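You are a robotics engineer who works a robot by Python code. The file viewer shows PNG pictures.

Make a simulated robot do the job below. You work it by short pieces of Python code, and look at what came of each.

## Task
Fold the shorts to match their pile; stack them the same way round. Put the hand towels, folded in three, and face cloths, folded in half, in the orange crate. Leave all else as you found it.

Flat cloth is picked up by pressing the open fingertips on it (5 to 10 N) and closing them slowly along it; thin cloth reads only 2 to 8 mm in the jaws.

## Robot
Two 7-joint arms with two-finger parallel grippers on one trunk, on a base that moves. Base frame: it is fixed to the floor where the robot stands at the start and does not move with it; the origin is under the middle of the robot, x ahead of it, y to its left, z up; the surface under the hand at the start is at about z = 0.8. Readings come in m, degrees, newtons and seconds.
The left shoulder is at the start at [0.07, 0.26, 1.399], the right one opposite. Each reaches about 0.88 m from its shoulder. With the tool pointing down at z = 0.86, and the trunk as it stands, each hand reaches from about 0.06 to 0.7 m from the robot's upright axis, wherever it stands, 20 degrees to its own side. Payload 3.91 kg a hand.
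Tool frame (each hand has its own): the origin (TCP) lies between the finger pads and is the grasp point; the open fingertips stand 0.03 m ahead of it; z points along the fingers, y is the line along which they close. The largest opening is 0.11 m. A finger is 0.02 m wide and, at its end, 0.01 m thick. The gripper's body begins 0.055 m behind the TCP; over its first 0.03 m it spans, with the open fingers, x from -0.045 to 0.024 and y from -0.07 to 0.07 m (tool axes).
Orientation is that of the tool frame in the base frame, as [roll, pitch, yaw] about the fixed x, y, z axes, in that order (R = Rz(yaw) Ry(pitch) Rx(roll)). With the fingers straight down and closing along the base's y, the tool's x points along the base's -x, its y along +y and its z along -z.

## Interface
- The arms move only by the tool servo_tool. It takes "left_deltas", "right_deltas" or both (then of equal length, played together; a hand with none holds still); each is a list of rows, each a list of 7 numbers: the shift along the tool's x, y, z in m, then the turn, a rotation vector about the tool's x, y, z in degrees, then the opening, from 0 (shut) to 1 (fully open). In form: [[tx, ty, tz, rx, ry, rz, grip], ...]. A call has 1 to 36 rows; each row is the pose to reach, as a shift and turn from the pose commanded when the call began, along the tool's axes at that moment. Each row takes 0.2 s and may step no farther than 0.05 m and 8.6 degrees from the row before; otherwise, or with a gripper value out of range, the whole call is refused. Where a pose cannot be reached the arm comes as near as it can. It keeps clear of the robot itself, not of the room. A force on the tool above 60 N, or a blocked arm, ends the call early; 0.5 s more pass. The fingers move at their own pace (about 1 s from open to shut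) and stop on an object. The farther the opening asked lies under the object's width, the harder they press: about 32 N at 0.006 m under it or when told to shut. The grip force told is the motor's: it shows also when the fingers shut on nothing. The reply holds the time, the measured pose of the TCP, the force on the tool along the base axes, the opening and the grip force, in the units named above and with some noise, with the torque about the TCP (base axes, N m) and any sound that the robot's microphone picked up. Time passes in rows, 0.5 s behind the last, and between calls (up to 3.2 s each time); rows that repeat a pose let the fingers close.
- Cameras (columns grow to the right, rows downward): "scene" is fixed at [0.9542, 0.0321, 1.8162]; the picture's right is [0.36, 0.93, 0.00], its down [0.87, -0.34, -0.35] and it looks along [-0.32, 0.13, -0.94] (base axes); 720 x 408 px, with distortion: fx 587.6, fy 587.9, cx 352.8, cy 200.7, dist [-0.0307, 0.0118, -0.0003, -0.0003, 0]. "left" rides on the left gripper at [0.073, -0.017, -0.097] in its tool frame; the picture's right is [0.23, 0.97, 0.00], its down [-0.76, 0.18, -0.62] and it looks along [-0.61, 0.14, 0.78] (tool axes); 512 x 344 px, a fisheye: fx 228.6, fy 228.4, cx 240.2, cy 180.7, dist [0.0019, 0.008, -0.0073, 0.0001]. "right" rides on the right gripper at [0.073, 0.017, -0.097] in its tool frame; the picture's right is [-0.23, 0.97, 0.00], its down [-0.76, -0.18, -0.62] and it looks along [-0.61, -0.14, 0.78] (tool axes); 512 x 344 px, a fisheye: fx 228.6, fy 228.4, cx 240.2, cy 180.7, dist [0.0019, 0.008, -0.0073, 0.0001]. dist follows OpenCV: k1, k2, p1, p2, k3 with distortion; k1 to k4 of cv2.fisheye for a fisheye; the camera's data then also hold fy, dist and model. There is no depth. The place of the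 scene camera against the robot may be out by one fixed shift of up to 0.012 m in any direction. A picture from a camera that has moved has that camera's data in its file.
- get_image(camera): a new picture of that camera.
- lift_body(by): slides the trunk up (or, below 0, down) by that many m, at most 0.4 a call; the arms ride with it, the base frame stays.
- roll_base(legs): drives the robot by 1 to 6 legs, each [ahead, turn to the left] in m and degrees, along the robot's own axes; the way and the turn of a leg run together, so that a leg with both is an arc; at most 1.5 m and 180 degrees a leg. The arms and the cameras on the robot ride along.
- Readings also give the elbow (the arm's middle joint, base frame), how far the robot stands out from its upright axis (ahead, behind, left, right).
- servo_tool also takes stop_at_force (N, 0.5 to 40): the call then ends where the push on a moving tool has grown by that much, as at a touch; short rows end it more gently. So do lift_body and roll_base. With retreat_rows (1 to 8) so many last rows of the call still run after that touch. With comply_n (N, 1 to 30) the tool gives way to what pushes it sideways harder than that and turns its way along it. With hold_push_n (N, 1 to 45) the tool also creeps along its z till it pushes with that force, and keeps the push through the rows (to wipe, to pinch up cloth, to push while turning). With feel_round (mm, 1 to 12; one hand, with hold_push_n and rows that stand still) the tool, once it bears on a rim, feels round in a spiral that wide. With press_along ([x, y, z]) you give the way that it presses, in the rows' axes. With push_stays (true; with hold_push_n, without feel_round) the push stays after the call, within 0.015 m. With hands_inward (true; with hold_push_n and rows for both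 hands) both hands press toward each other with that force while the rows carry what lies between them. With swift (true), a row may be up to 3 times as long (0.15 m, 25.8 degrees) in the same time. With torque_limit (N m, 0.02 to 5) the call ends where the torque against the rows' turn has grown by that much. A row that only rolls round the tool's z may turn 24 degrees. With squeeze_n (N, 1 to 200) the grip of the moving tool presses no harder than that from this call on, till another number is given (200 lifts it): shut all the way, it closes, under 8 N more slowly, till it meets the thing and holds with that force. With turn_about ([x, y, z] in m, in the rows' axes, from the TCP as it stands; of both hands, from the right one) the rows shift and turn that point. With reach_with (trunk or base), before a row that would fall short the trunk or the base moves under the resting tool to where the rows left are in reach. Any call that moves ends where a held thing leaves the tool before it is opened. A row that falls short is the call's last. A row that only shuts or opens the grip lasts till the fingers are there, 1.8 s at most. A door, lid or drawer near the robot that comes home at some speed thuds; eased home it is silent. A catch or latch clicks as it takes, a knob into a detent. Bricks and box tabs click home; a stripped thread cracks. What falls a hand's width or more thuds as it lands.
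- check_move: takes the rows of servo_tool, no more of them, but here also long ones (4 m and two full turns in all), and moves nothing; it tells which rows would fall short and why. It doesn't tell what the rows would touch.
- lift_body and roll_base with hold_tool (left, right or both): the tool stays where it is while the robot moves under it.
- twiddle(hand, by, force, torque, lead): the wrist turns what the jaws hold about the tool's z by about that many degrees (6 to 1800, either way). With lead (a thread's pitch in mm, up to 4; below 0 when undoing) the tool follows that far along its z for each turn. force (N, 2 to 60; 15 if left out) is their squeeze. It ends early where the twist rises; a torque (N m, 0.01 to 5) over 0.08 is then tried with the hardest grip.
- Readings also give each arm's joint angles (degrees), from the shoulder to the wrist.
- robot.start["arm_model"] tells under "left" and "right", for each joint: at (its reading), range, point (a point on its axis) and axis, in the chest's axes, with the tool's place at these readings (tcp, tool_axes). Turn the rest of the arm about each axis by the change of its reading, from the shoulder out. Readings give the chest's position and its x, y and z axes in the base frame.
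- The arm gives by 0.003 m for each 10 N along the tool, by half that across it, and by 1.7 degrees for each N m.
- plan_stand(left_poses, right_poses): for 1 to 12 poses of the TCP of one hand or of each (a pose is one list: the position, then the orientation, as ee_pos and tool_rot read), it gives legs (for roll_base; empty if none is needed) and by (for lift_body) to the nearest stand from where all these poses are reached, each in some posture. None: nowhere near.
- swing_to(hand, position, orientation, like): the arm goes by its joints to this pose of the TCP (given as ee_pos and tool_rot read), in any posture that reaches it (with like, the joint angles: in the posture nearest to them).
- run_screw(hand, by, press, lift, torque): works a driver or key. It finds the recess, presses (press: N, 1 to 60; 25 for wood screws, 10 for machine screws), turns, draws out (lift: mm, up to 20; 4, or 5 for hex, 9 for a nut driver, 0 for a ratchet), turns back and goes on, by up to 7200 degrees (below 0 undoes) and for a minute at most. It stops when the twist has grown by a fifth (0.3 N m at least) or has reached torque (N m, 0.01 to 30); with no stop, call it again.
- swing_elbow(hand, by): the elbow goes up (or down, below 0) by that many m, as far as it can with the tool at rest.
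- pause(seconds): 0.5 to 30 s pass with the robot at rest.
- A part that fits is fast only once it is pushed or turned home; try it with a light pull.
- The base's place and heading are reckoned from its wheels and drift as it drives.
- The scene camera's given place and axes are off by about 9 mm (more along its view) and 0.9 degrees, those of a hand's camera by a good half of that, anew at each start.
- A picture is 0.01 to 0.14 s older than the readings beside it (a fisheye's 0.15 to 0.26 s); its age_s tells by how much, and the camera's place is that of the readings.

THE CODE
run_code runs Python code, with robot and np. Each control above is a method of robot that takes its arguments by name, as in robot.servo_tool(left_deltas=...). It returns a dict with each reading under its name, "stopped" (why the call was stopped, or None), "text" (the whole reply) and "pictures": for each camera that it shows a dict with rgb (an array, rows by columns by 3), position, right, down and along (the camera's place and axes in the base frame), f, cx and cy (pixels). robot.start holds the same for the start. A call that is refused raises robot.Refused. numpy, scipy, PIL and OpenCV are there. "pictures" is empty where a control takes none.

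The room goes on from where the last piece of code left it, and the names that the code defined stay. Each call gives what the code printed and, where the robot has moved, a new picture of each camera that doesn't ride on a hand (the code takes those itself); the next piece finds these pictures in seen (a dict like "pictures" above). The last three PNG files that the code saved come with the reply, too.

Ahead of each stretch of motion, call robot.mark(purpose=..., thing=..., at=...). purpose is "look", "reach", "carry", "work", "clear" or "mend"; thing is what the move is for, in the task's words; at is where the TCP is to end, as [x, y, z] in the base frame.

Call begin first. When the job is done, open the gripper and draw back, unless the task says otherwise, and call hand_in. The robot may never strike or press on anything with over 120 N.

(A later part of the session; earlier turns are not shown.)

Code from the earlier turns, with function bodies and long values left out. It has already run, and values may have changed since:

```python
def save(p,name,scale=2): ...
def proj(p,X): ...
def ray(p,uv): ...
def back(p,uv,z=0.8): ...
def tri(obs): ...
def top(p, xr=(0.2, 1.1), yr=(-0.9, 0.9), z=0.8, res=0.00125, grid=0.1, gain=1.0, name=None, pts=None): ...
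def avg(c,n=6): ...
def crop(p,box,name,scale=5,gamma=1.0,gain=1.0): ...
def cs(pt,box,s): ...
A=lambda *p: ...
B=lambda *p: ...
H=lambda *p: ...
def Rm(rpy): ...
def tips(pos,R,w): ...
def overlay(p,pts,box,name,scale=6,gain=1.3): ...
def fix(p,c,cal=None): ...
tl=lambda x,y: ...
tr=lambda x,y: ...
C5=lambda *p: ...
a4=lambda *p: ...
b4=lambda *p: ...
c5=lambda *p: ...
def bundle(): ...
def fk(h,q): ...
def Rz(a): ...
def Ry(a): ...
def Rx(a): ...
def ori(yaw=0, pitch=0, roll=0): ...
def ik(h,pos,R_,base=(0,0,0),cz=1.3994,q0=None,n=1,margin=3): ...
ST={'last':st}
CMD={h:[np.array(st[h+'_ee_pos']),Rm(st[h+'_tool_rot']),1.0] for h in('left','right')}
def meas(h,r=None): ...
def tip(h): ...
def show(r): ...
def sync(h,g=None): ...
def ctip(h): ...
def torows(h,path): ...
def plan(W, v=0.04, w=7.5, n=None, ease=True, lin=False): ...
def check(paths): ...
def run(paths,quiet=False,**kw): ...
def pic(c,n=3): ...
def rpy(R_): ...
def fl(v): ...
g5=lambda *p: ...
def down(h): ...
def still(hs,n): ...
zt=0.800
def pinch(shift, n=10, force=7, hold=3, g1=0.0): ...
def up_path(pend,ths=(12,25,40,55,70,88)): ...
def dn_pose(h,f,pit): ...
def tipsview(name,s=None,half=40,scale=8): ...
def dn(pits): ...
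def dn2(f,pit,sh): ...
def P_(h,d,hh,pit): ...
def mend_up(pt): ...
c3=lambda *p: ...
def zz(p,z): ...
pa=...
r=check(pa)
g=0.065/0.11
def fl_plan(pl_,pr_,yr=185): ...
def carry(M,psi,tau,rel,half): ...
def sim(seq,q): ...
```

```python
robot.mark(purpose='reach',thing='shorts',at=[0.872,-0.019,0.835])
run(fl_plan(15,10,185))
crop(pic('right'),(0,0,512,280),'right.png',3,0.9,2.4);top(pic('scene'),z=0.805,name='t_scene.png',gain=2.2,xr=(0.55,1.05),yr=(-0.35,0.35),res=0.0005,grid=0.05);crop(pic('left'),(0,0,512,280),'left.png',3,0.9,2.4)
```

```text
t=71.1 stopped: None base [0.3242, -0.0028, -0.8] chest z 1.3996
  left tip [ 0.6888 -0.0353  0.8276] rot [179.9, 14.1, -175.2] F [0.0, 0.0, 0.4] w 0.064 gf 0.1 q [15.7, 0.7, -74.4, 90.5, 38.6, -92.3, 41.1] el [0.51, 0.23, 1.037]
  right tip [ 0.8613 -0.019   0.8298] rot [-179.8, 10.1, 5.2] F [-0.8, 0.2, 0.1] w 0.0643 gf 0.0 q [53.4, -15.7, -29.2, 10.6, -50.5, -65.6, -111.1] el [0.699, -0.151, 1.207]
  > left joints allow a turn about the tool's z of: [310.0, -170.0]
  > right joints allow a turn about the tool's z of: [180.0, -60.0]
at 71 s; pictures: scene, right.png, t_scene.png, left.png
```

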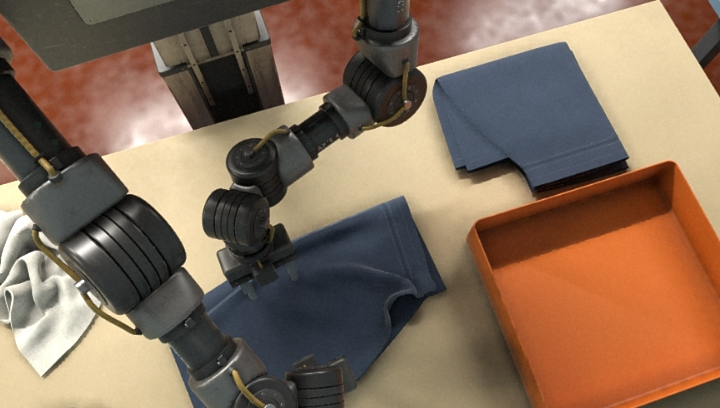

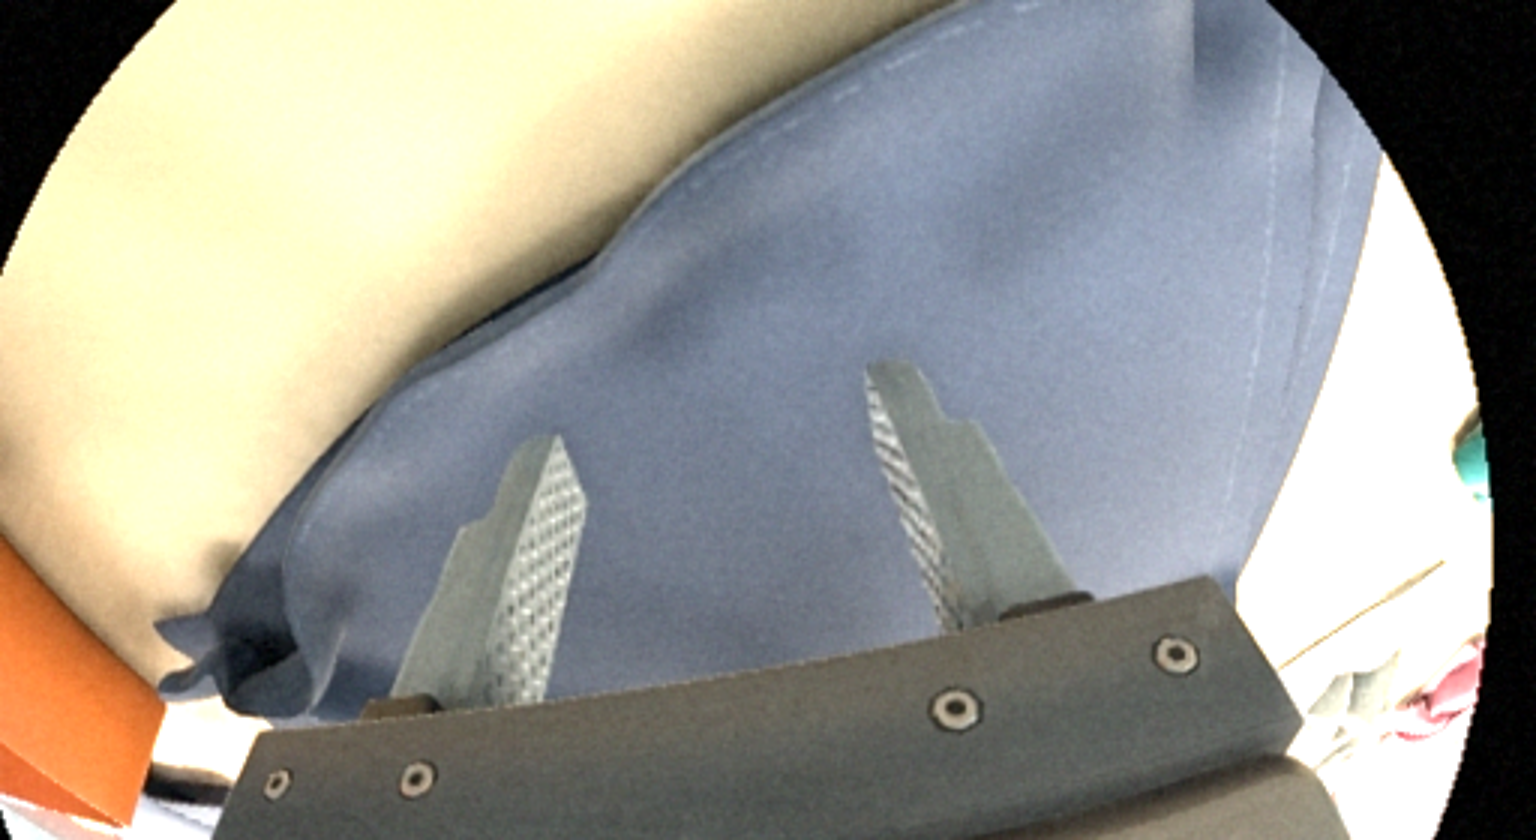

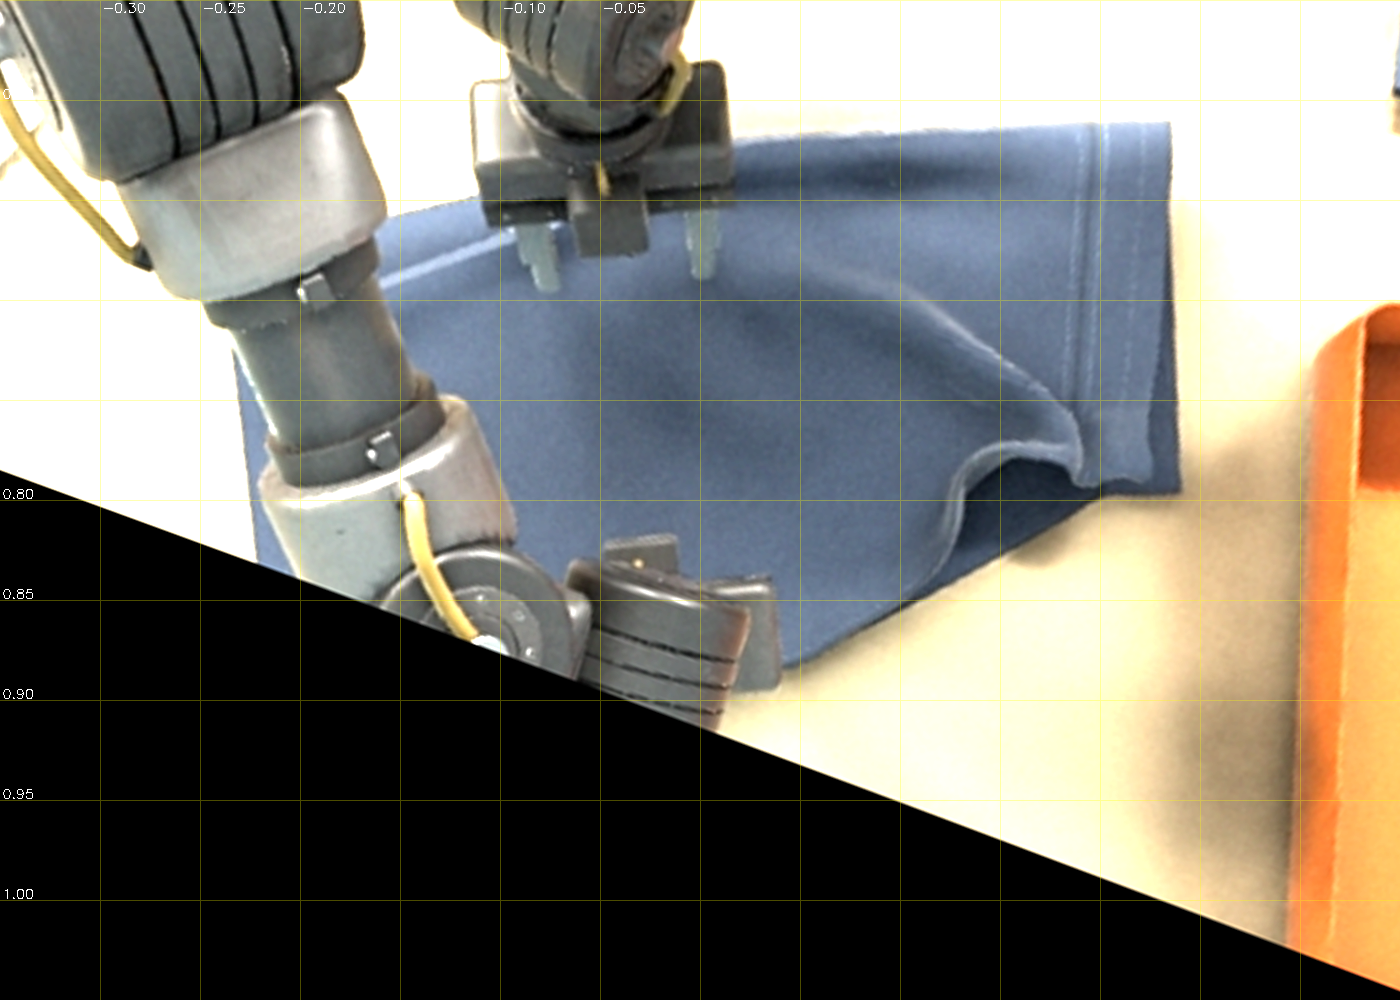

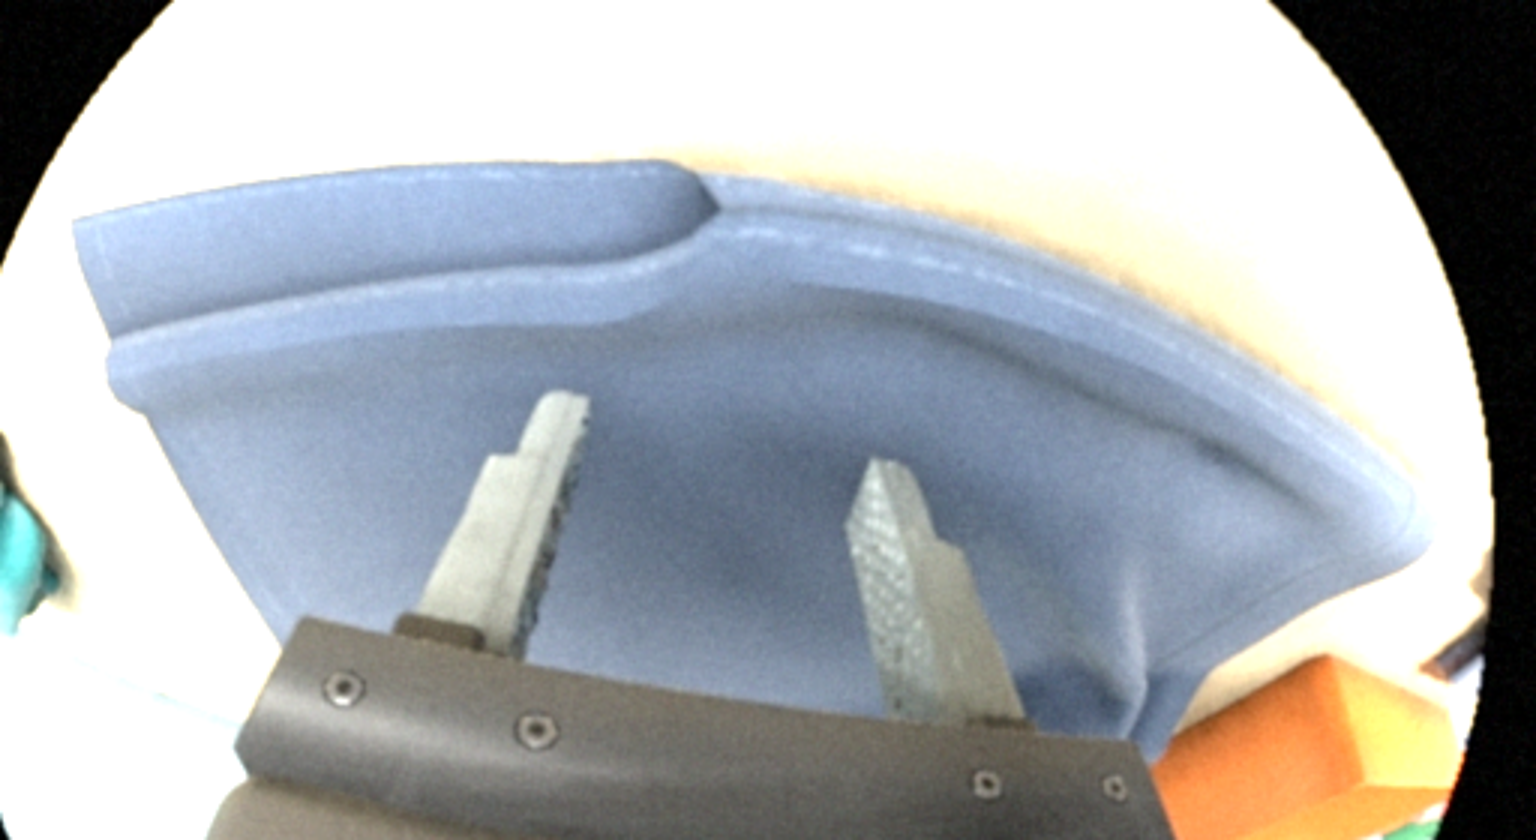

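```python
oL=ori(5,15); oR=ori(185,3)
pa=plan({'left':[([0.69,-0.036,0.815],oL,g)],'right':[([0.866,-0.019,0.813],oR,g)]},v=0.012,ease=False); r=check(pa)
if 'every row' in r['text']:
    run(pa,quiet=True)
    run(still(['left','right'],6),hold_push_n=8)
    pinch({'left':0,'right':0},n=12,force=8)
    crop(pic('right'),(0,0,512,280),'right.png',3,0.9,2.4);top(pic('scene'),z=0.805,name='t_scene.png',gain=2.2,xr=(0.55,1.05),yr=(-0.35,0.35),res=0.0005,grid=0.05);crop(pic('left'),(0,0,512,280),'left.png',3,0.9,2.4)
```

```text
2 rows: every row is in reach
t=73.5 stopped: None base [0.3242, -0.0028, -0.8] chest z 1.3988
  left tip [ 0.6884 -0.0356  0.8067] rot [180.0, 14.2, -175.2] F [-0.7, 1.5, 7.5] w 0.064 gf 0.0 q [13.2, -0.4, -71.5, 86.7, 37.3, -87.7, 39.6] el [0.495, 0.223, 1.033]
  right tip [ 0.8656 -0.019   0.8046] rot [-179.9, 2.7, 5.2] F [-1.1, -1.5, 7.3] w 0.0643 gf 0.0 q [46.9, -11.8, -38.8, 24.5, -51.7, -61.7, -103.3] el [0.678, -0.171, 1.166]
  > left joints allow a turn about the tool's z of: [360.0, -60.0]
  > right joints allow a turn about the tool's z of: [100.0, -70.0]
t=83.1 stopped: None base [0.3242, -0.0028, -0.8] chest z 1.3988
  left tip [ 0.6895 -0.0356  0.8074] rot [-179.8, 14.6, -175.0] F [1.5, 1.0, 7.7] w 0.0086 gf 31.5 q [13.4, -0.3, -71.8, 86.9, 37.5, -87.5, 39.9] el [0.496, 0.224, 1.033]
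  right tip [ 0.8652 -0.0179  0.8049] rot [-179.6, 2.7, 5.4] F [-0.8, 1.0, 8.2] w 0.0086 gf 21.3 q [46.9, -11.7, -38.9, 24.9, -52.2, -61.5, -102.9] el [0.678, -0.172, 1.166]
  > left joints allow a turn about the tool's z of: [360.0, -60.0]
  > right joints allow a turn about the tool's z of: [100.0, -70.0]
at 83 s; pictures: scene, right.png, t_scene.png, left.png
```

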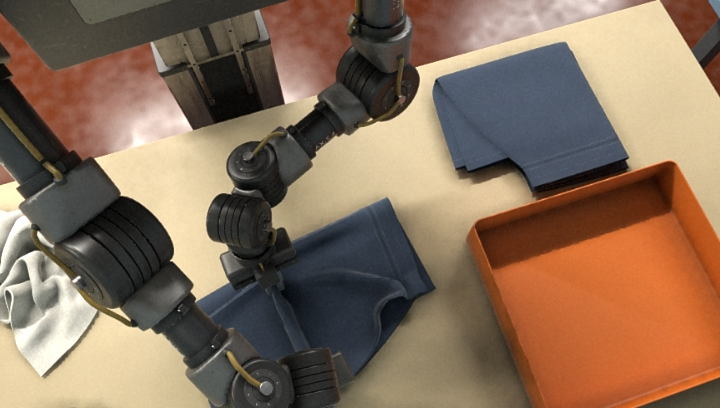

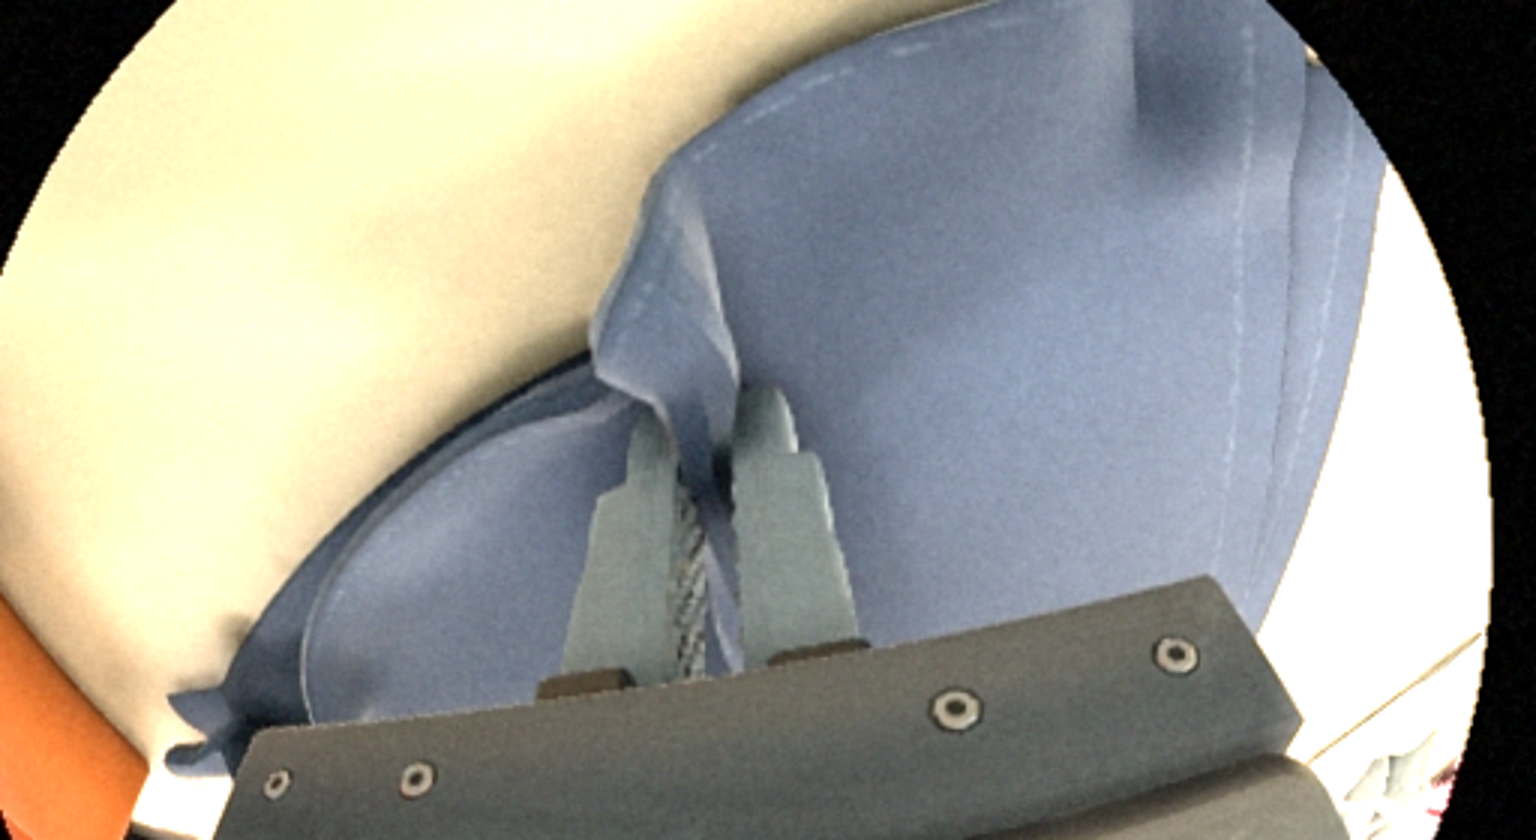

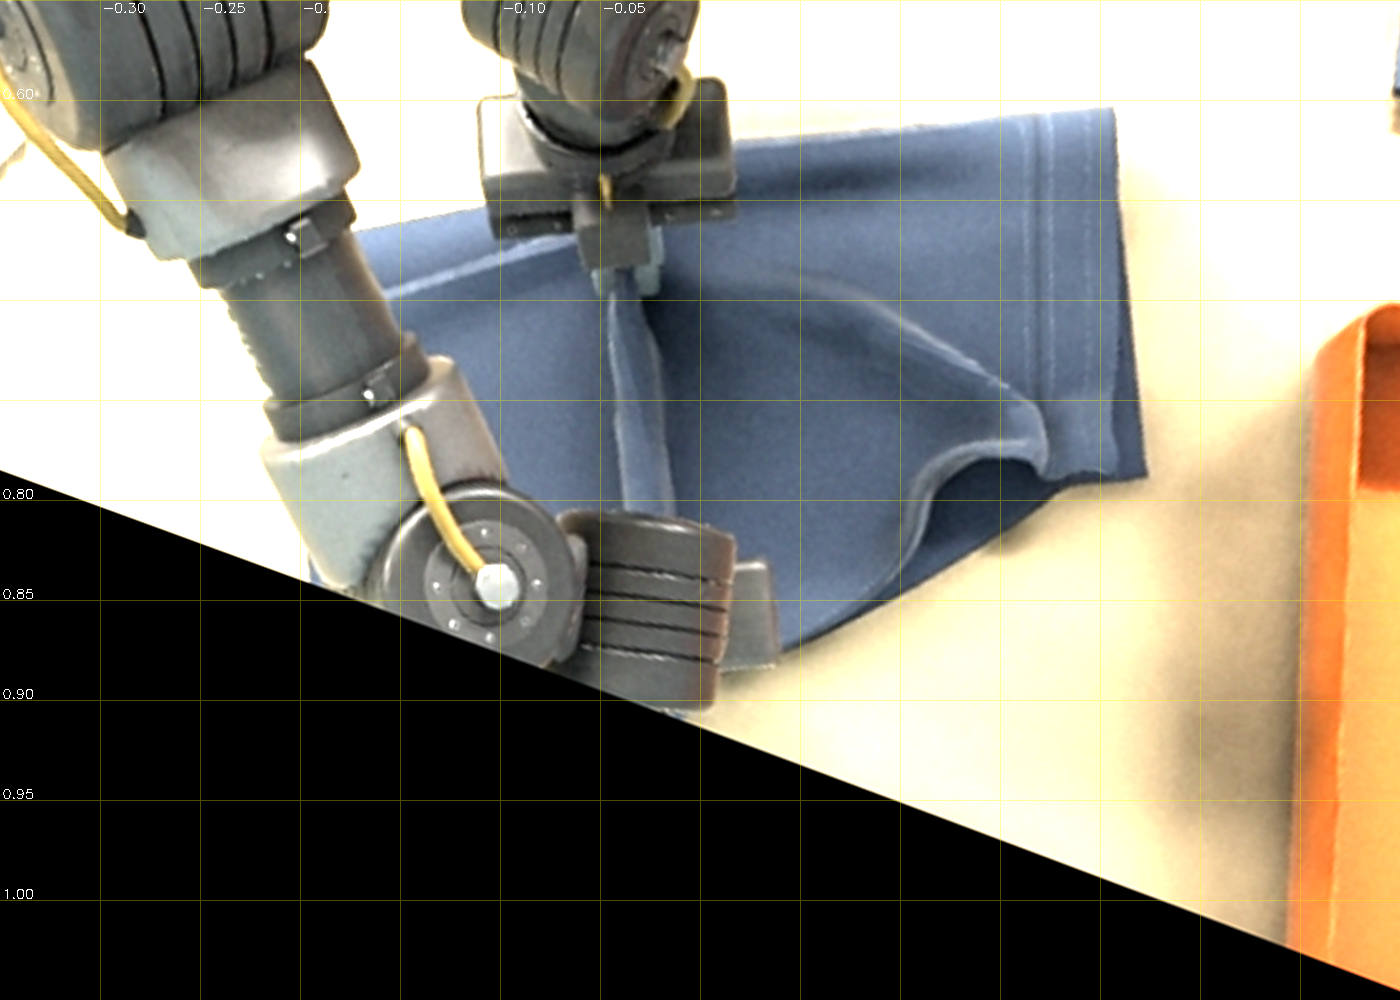

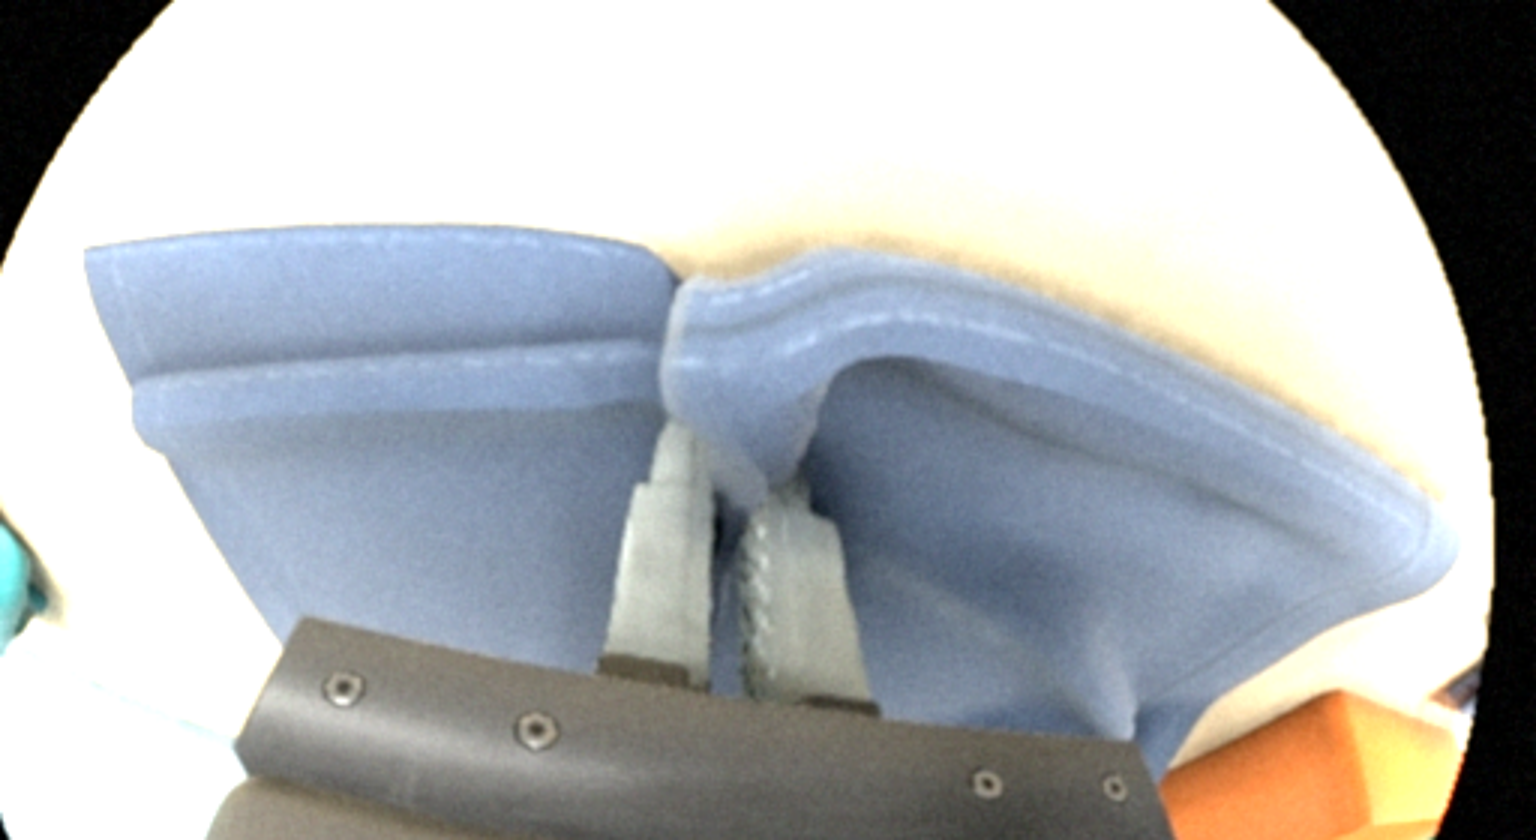

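```python
tL,tR=ctip('left'),ctip('right'); M0=(tL+tR)/2; half=np.linalg.norm(tR-tL)/2; psi0=np.degrees(np.arctan2(*(tR-tL)[1::-1])); print(M0,half,psi0)
rel={h:Rz(-psi0)@CMD[h][1] for h in CMD}
def cplan(ws,**k):
    ps=[carry(M,a,b,rel,half) for M,a,b in ws]; return plan({h:[p[h] for p in ps] for h in('left','right')},**k)
pa=cplan([([0.78,-0.027,0.85],psi0,0),([0.795,-0.027,0.915],-3,4),([0.835,-0.027,0.985],-24,15),([0.865,-0.027,1.04],-48,29),([0.885,-0.025,1.09],-72,39),([0.89,-0.02,1.135],-90,46)],v=0.025,w=5)
r=check(pa)
if 'every row' in r['text']:
    robot.mark(purpose='carry',thing='shorts',at=[0.42,0.5,0.85])
    run(pa)
    crop(pic('right'),(0,0,512,344),'right.png',3,0.9,2.0);crop(pic('left'),(0,0,512,344),'left.png',3,0.9,2.0);crop(pic('scene'),(100,140,520,408),'a.png',3,0.9,2.2)
```

```text
[ 0.77735789 -0.02678486  0.80615147] 0.08826976860733192 5.761513426174451
26 rows: left hand would fall short: row 9, 10, 11, 12, 13, 14, 15, 16, 17, 18, 19, 20, 21, 22, 23, 24, 25, 26 (row 9: joint 6 at its end (1 is at the shoulder); short by 0.005 m and 1.0 degrees; another posture of the arm reaches the last pose; with reach_with the robot looks for a place from which the rows are in reach)
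at 83 s; pictures: scene
```

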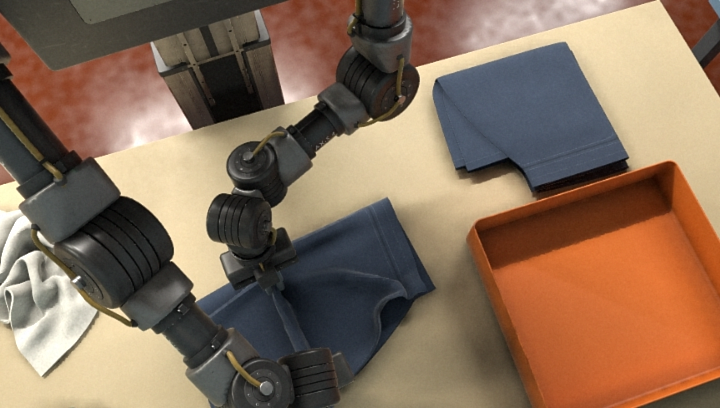

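```python
def cplan(ws,**k):
    ps=[]
    for w_ in ws:
        M,a,b=w_[:3]; ex=w_[3] if len(w_)>3 else 0
        ps.append(carry(M,a,b,{'left':Ry(-ex)@rel['left'],'right':Ry(-ex*0.5)@rel['right']},half))
    return plan({h:[p[h] for p in ps] for h in('left','right')},**k)
V={
'a':[([0.785,-0.027,0.85],psi0,0,2),([0.81,-0.027,0.915],-6,0,8),([0.85,-0.027,0.98],-30,8,14),([0.88,-0.027,1.035],-55,26,12),([0.9,-0.025,1.085],-76,40,6),([0.9,-0.02,1.135],-90,48,0)],
'b':[([0.785,-0.027,0.85],psi0,0,3),([0.81,-0.027,0.915],-6,-3,12),([0.85,-0.027,0.98],-30,5,20),([0.885,-0.027,1.035],-58,26,16),([0.905,-0.025,1.085],-78,42,8),([0.91,-0.02,1.135],-90,50,0)]}
for k in V: print(k,end=' '); check(cplan(V[k],v=0.025,w=5))
```

```text
a 26 rows: every row is in reach
b 27 rows: every row is in reach
at 83 s; pictures: scene
```

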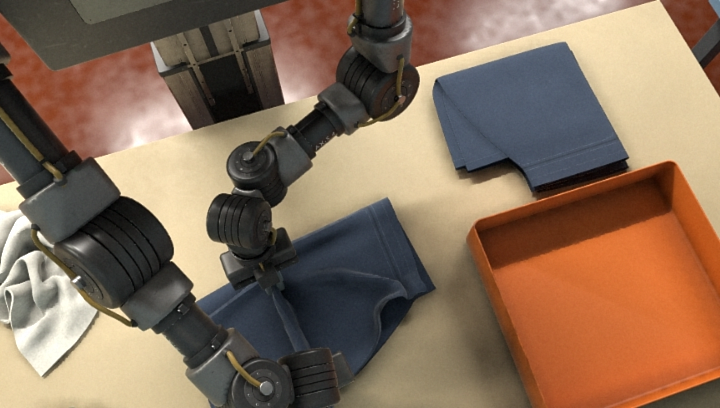

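```python
robot.mark(purpose='carry',thing='shorts',at=[0.42,0.5,0.85])
run(cplan(V['a'],v=0.025,w=5))
crop(pic('right'),(0,0,512,344),'right.png',3,0.9,2.0);crop(pic('left'),(0,0,512,344),'left.png',3,0.9,2.0);crop(pic('scene'),(100,140,520,408),'a.png',3,0.9,2.2)
```

```text
t=90.1 stopped: None base [0.3242, -0.0028, -0.8] chest z 1.3995
  left tip [0.9014 0.0656 1.1311] rot [131.7, 8.8, 78.4] F [-0.3, -0.4, -1.3] w 0.0083 gf 31.5 q [22.6, 2.4, -32.3, 122.2, 19.4, -92.9, -80.1] el [0.57, 0.254, 1.06]
  right tip [ 0.9    -0.1087  1.1313] rot [-132.2, 1.8, -88.4] F [-0.2, 0.1, -1.8] w 0.0082 gf 20.3 q [97.1, 11.6, -110.5, 119.3, -83.7, -49.4, 110.9] el [0.767, -0.316, 1.435]
  > left joints allow a turn about the tool's z of: [100.0, -270.0]
  > right joints allow a turn about the tool's z of: [60.0, -290.0]
at 91 s; pictures: scene, right.png, left.png, a.png
```

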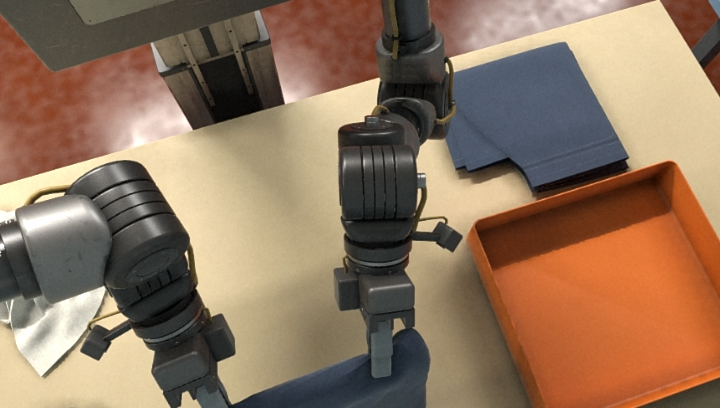

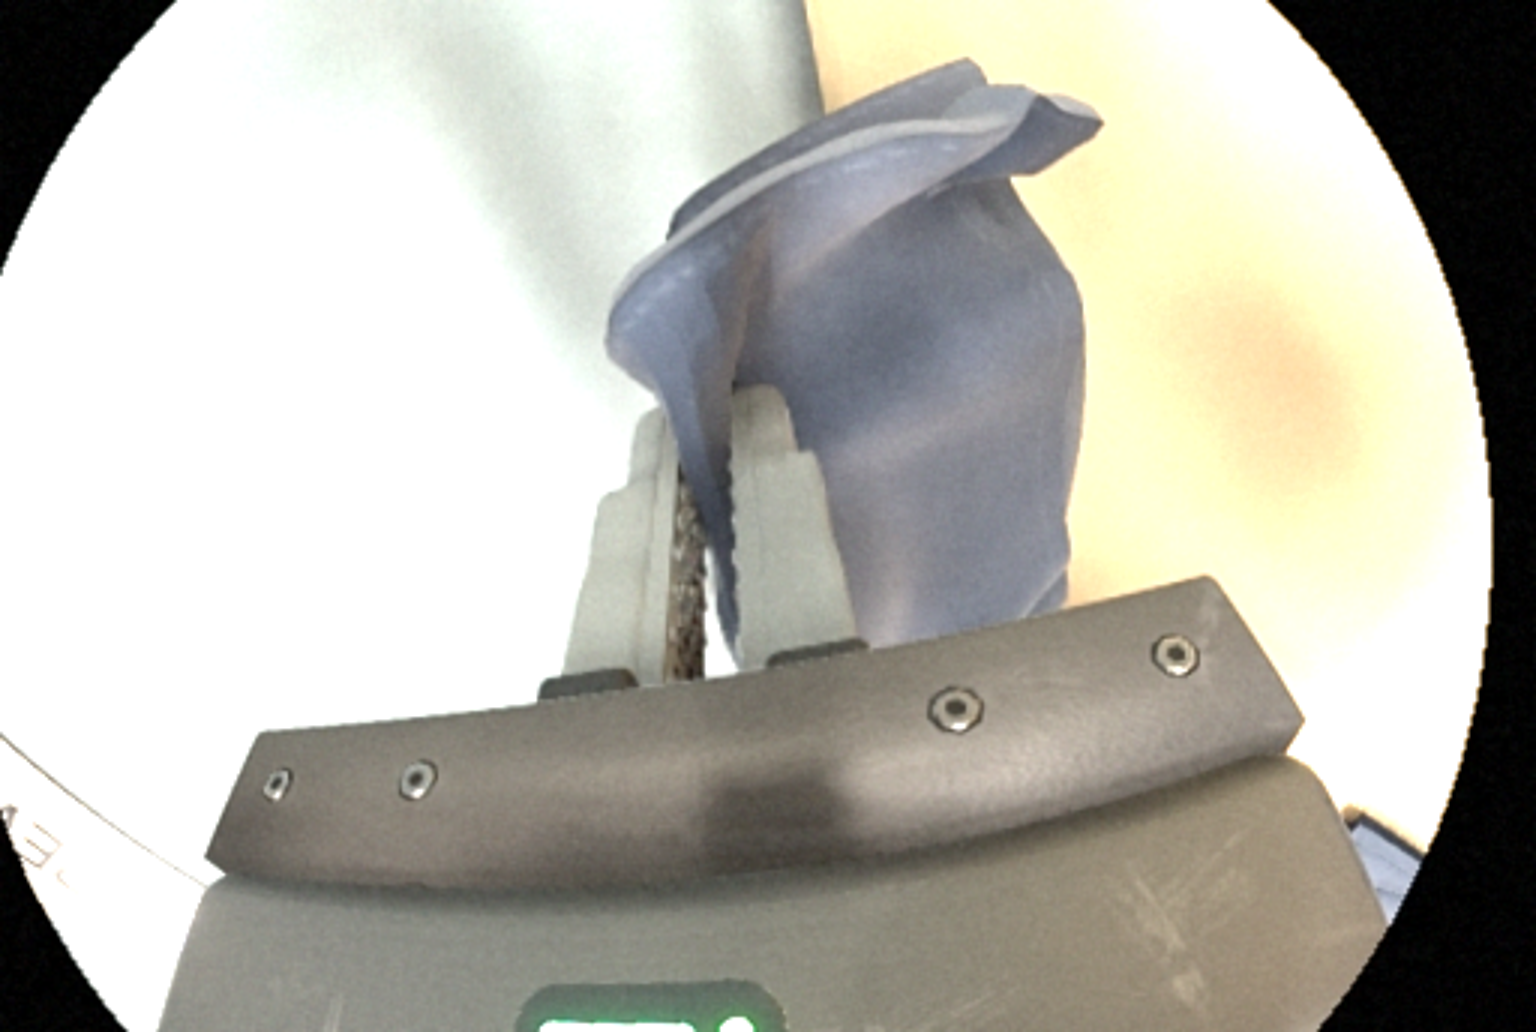

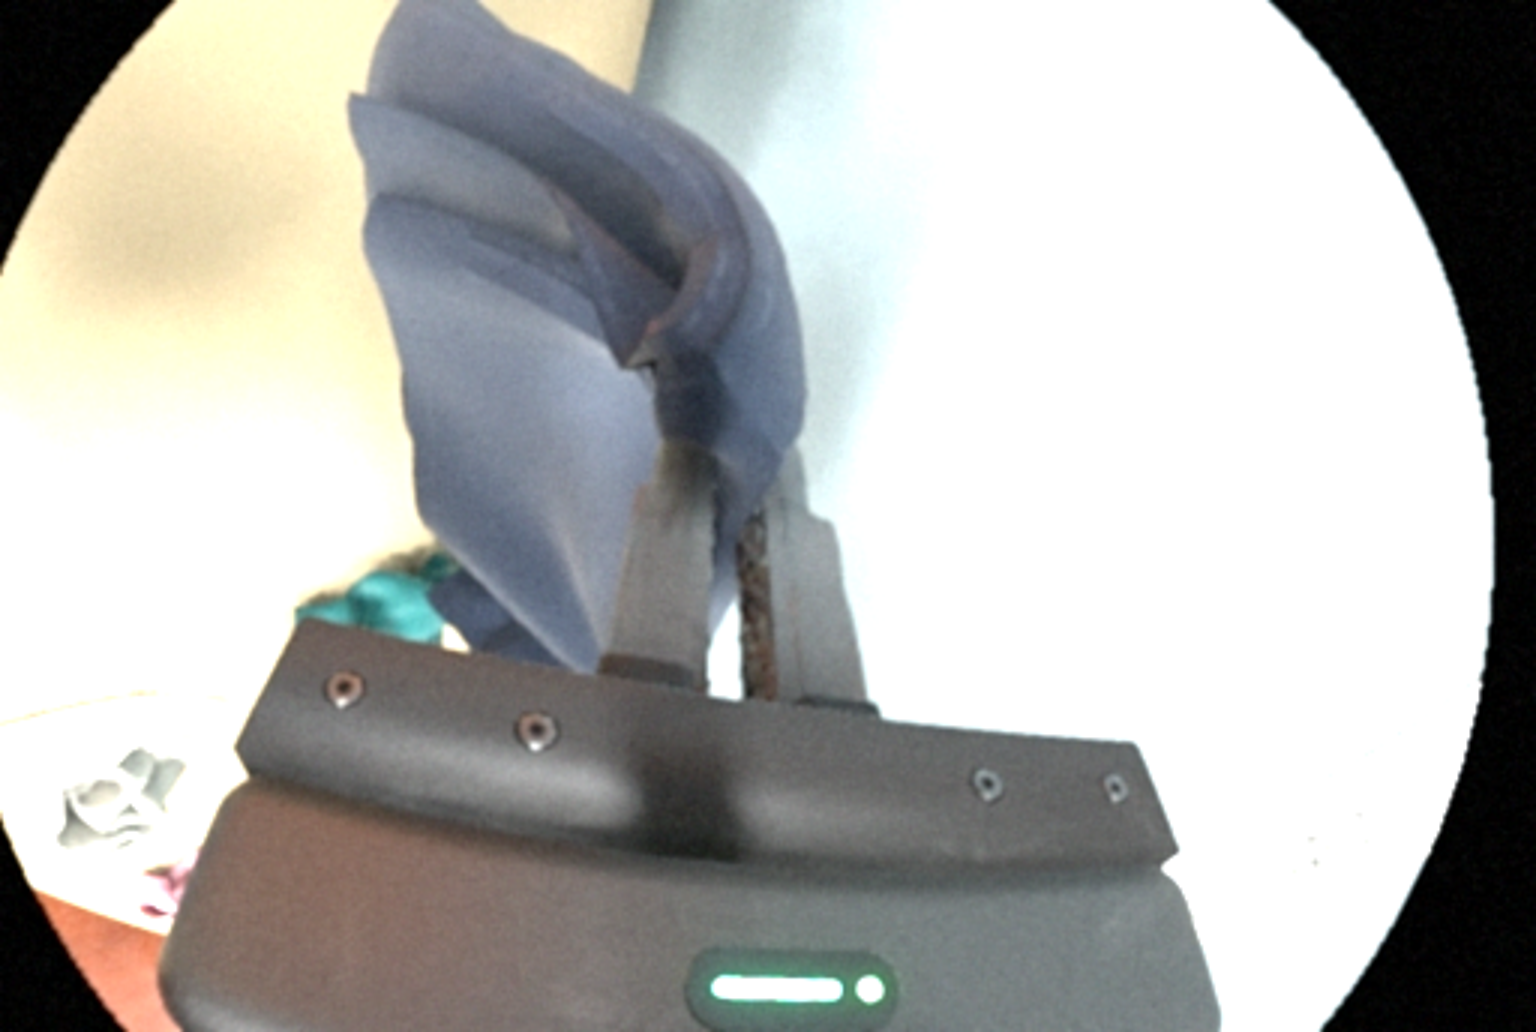

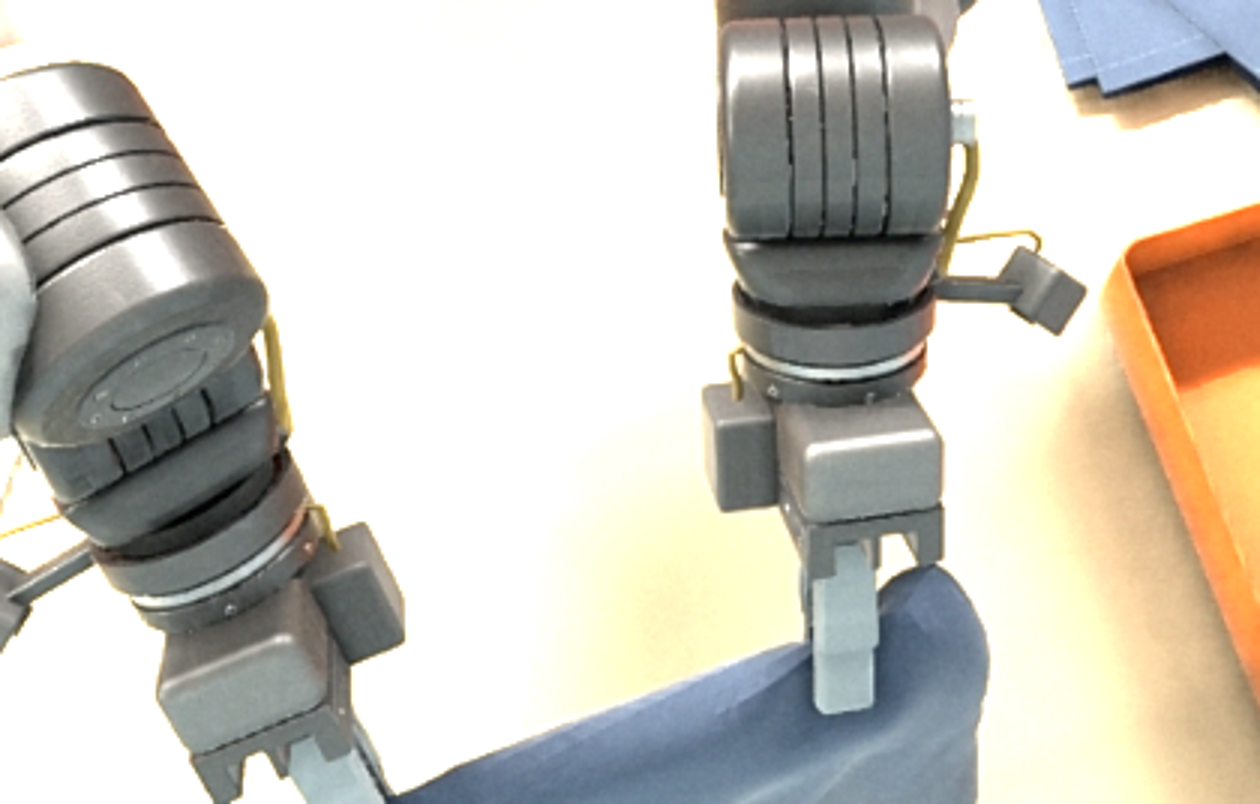

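```python
def base_now(): return np.array(ST['last']['robot x, y, heading'],float)
def tf(bfrom,bto):
    R_=Rz(bto[2]-bfrom[2]); return lambda p:R_@(np.array(p)-[bfrom[0],bfrom[1],0])+[bto[0],bto[1],0], R_
def hyp(bnew,W,dz=0,**k):
    # check world waypoints W as they would be from the stand bnew
    f,R_=tf(bnew,base_now())
    pa=plan({h:[(f(t_)-[0,0,dz],R_@Q,g_) for t_,Q,g_ in w] for h,w in W.items()},**k); return check(pa)
def yline(x): return 0.517-0.052*(x-0.43)
LAY=[(0.64,1.155,48),(0.755,1.14,48),(0.76,1.10,48),(0.70,1.035,50),(0.66,1.01,52),(0.585,0.972,55),(0.51,0.905,60),(0.443,0.84,66)]
def layW(L):
    ps=[carry([x,yline(x),z],-93,ta,rel,half) for x,z,ta in L]; return {h:[p[h] for p in ps] for h in('left','right')}
for b in((-0.04,0.45,0),(-0.02,0.42,5),(0.0,0.35,12),(0.02,0.28,22),(0.05,0.2,32)):
    print(b,end=' '); hyp(b,layW(LAY),v=0.03)
```

```text
(-0.04, 0.45, 0) 26 rows: left hand would fall short: row 6, 7, 8, 9, 10, 11, 12, 13, 14, 15, 16, 17, 18, 19, 20, 21, 22, 23, 24, 25, 26 (row 6: the arm would meet the robot's body; short by 0.019 m and 0.0 degrees; another posture of the arm reaches the last pose; with reach_with the robot looks for a place from which the rows are in reach)
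(-0.02, 0.42, 5) 25 rows: left hand would fall short: row 5, 6, 7, 8, 9, 10, 11, 12, 13, 14, 15, 16, 17, 18, 19, 20, 21, 22, 23, 24, 25 (row 5: the arm would meet the robot's body; short by 0.008 m and 0.0 degrees; another posture of the arm reaches the last pose; with reach_with the robot looks for a place from which the rows are in reach)
(0.0, 0.35, 12) 25 rows: left hand would fall short: row 5, 6, 7, 8, 9, 10, 11, 12, 13, 14, 15, 16, 17, 18, 19, 20, 21, 22, 23, 24, 25 (row 5: the arm would meet the robot's body; short by 0.02 m and 2.0 degrees; another posture of the arm reaches the last pose; with reach_with the robot looks for a place from which the rows are in reach)
right hand would fall short: row 20, 21, 22, 23, 24, 25 (row 20: joint 2, 3, 5 at its end (1 is at the shoulder); short by 0.031 m and 2.0 degrees; another posture of the arm reaches the last pose; with reach_with the robot looks for a place from which the rows are in reach)
(0.02, 0.28, 22) 26 rows: left hand would fall short: row 4, 5, 6, 7, 8, 9, 10, 11, 12, 13, 14, 15, 16, 17, 18, 19, 20, 21, 22, 23, 24, 25, 26 (row 4: the arm would meet the robot's body; short by 0.019 m and 4.0 degrees; another posture of the arm reaches the last pose; with reach_with the robot looks for a place from which the rows are in reach)
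right hand would fall short: row 19, 20, 21, 22, 23, 24, 25, 26 (row 19: joint 2, 3, 5 at its end (1 is at the shoulder); short by 0.004 m and 0.0 degrees; another posture of the arm reaches the last pose; with reach_with the robot looks for a place from which the rows are in reach)
(0.05, 0.2, 32) 27 rows: left hand would fall short: row 4, 5, 6, 7, 8, 9, 10, 11, 12, 13, 14, 15, 16, 17, 18, 19, 20, 21, 22, 23, 24, 25, 26, 27 (row 4: the arm would meet the robot's body; short by 0.029 m and 7.0 degrees; another posture of the arm reaches the last pose; with reach_with the robot looks for a place from which the rows are in reach)
right hand would fall short: row 20, 21, 22, 23, 24, 25, 26, 27 (row 20: joint 2, 3, 5 at its end (1 is at the shoulder); short by 0.025 m and 1.0 degrees; another posture of the arm reaches the last pose; with reach_with the robot looks for a place from which the rows are in reach)
at 91 s; pictures: scene
```

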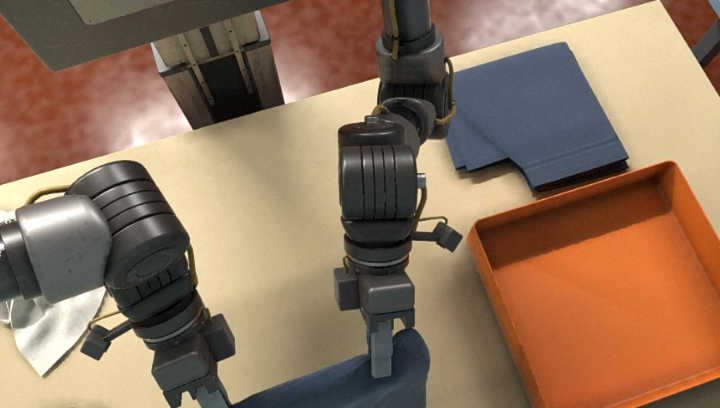

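```python
W=layW(LAY)
for h in W: print(h,end=' '); hyp((-0.04,0.45,0),{h:W[h]},v=0.03)
for x in (0.55,0.6,0.65,0.7):
    for ta in (40,48,58): print(x,ta,end=' '); hyp((-0.04,0.50,-3),layW([(x,1.135,ta)]),v=0.03)
q=ST['last']['right_joint angles']; print(fk('right',q)[2].round(3)); print(fk('left',ST['last']['left_joint angles'])[2].round(3))
```

```text
left 26 rows: left hand would fall short: row 6, 7, 8, 9, 10, 11, 12, 13, 14, 15, 16, 17, 18, 19, 20, 21, 22, 23, 24, 25, 26 (row 6: the arm would meet the robot's body; short by 0.019 m and 0.0 degrees; another posture of the arm reaches the last pose; with reach_with the robot looks for a place from which the rows are in reach)
right 26 rows: every row is in reach
0.55 40 4 rows: every row is in reach
0.55 48 4 rows: every row is in reach
0.55 58 4 rows: left hand would fall short: row 4 (row 4: the arm would meet the robot's body; short by 0.013 m and 3.0 degrees; another posture of the arm reaches the last pose; with reach_with the robot looks for a place from which the rows are in reach)
0.6 40 5 rows: every row is in reach
0.6 48 5 rows: every row is in reach
0.6 58 5 rows: left hand would fall short: row 3, 4, 5 (row 3: the arm would meet the robot's body; short by 0.009 m and 1.0 degrees; another posture of the arm reaches the last pose; with reach_with the robot looks for a place from which the rows are in reach)
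0.65 40 7 rows: every row is in reach
0.65 48 7 rows: left hand would fall short: row 5, 6, 7 (row 5: the arm would meet the robot's body; short by 0.012 m and 0.0 degrees; another posture of the arm reaches the last pose; with reach_with the robot looks for a place from which the rows are in reach)
0.65 58 7 rows: left hand would fall short: row 4, 5, 6, 7 (row 4: the arm would meet the robot's body; short by 0.022 m and 2.0 degrees; another posture of the arm reaches the last pose; with reach_with the robot looks for a place from which the rows are in reach)
0.7 40 8 rows: every row is in reach
0.7 48 8 rows: left hand would fall short: row 4, 5, 6, 7, 8 (row 4: the arm would meet the robot's body; short by 0.009 m and 0.0 degrees; another posture of the arm reaches the last pose; with reach_with the robot looks for a place from which the rows are in reach)
0.7 58 8 rows: left hand would fall short: row 4, 5, 6, 7, 8 (row 4: the arm would meet the robot's body; short by 0.026 m and 2.0 degrees; another posture of the arm reaches the last pose; with reach_with the robot looks for a place from which the rows are in reach)
[[ 0.07  -0.188  0.   ]
 [ 0.07  -0.26   0.   ]
 [ 0.18  -0.283  0.014]
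 [ 0.445 -0.308  0.036]
 [ 0.411 -0.091 -0.045]
 [ 0.412 -0.11  -0.12 ]
 [ 0.453 -0.107 -0.157]]
[[ 0.07   0.188  0.   ]
 [ 0.07   0.26   0.   ]
 [ 0.113  0.265 -0.105]
 [ 0.24   0.259 -0.339]
 [ 0.37   0.142 -0.185]
 [ 0.416  0.129 -0.124]
 [ 0.456  0.116 -0.16 ]]
at 91 s; pictures: scene
```

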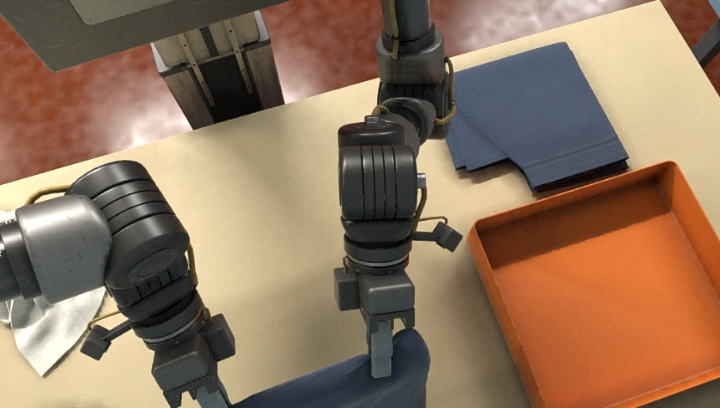

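```python
def L2(t0,t1): return [(0.64,1.155,t0),(0.755,1.14,t0),(0.76,1.10,t0),(0.70,1.035,t0),(0.66,1.01,t0),(0.585,0.972,t0+(t1-t0)*0.2),(0.51,0.905,t0+(t1-t0)*0.6),(0.443,0.84,t1)]
for b in((-0.04,0.45,0),(0.0,0.50,-3),(0.0,0.42,0),(0.0,0.38,5)):
  for t0,t1 in((40,62),(35,55)):
    print(b,t0,t1,end=' '); hyp(b,layW(L2(t0,t1)),v=0.03)
```

```text
(-0.04, 0.45, 0) 40 62 26 rows: left hand would fall short: row 13 (row 13: the arm would meet the robot's body; short by 0.011 m and 0.0 degrees; another posture of the arm reaches the last pose; with reach_with the robot looks for a place from which the rows are in reach)
(-0.04, 0.45, 0) 35 55 26 rows: left hand would fall short: row 14 (row 14: the arm would meet the robot's body; short by 0.027 m and 0.0 degrees; another posture of the arm reaches the last pose; with reach_with the robot looks for a place from which the rows are in reach)
(0.0, 0.5, -3) 40 62 24 rows: left hand would fall short: row 10 (row 10: the arm would meet the robot's body; short by 0.009 m and 0.0 degrees; another posture of the arm reaches the last pose; with reach_with the robot looks for a place from which the rows are in reach)
(0.0, 0.5, -3) 35 55 24 rows: left hand would fall short: row 12 (row 12: the arm would meet the robot's body; short by 0.029 m and 0.0 degrees; another posture of the arm reaches the last pose; with reach_with the robot looks for a place from which the rows are in reach)
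(0.0, 0.42, 0) 40 62 26 rows: left hand would fall short: row 12 (row 12: the arm would meet the robot's body; short by 0.028 m and 0.0 degrees; another posture of the arm reaches the last pose; with reach_with the robot looks for a place from which the rows are in reach)
(0.0, 0.42, 0) 35 55 26 rows: left hand would fall short: row 13 (row 13: the arm would meet the robot's body; short by 0.021 m and 0.0 degrees; another posture of the arm reaches the last pose; with reach_with the robot looks for a place from which the rows are in reach)
(0.0, 0.38, 5) 40 62 25 rows: left hand would fall short: row 10 (row 10: the arm would meet the robot's body; short by 0.03 m and 0.0 degrees; another posture of the arm reaches the last pose; with reach_with the robot looks for a place from which the rows are in reach)
right hand would fall short: row 22, 23, 24, 25 (row 22: the arm would meet the robot's body; short by 0.025 m and 2.0 degrees; another posture of the arm reaches the last pose; with reach_with the robot looks for a place from which the rows are in reach)
(0.0, 0.38, 5) 35 55 25 rows: left hand would fall short: row 12 (row 12: the arm would meet the robot's body; short by 0.02 m and 0.0 degrees; another posture of the arm reaches the last pose; with reach_with the robot looks for a place from which the rows are in reach)
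right hand would fall short: row 23, 24, 25 (row 23: the arm would meet the robot's body; short by 0.012 m and 1.0 degrees; another posture of the arm reaches the last pose; with reach_with the robot looks for a place from which the rows are in reach)
at 91 s; pictures: scene
```

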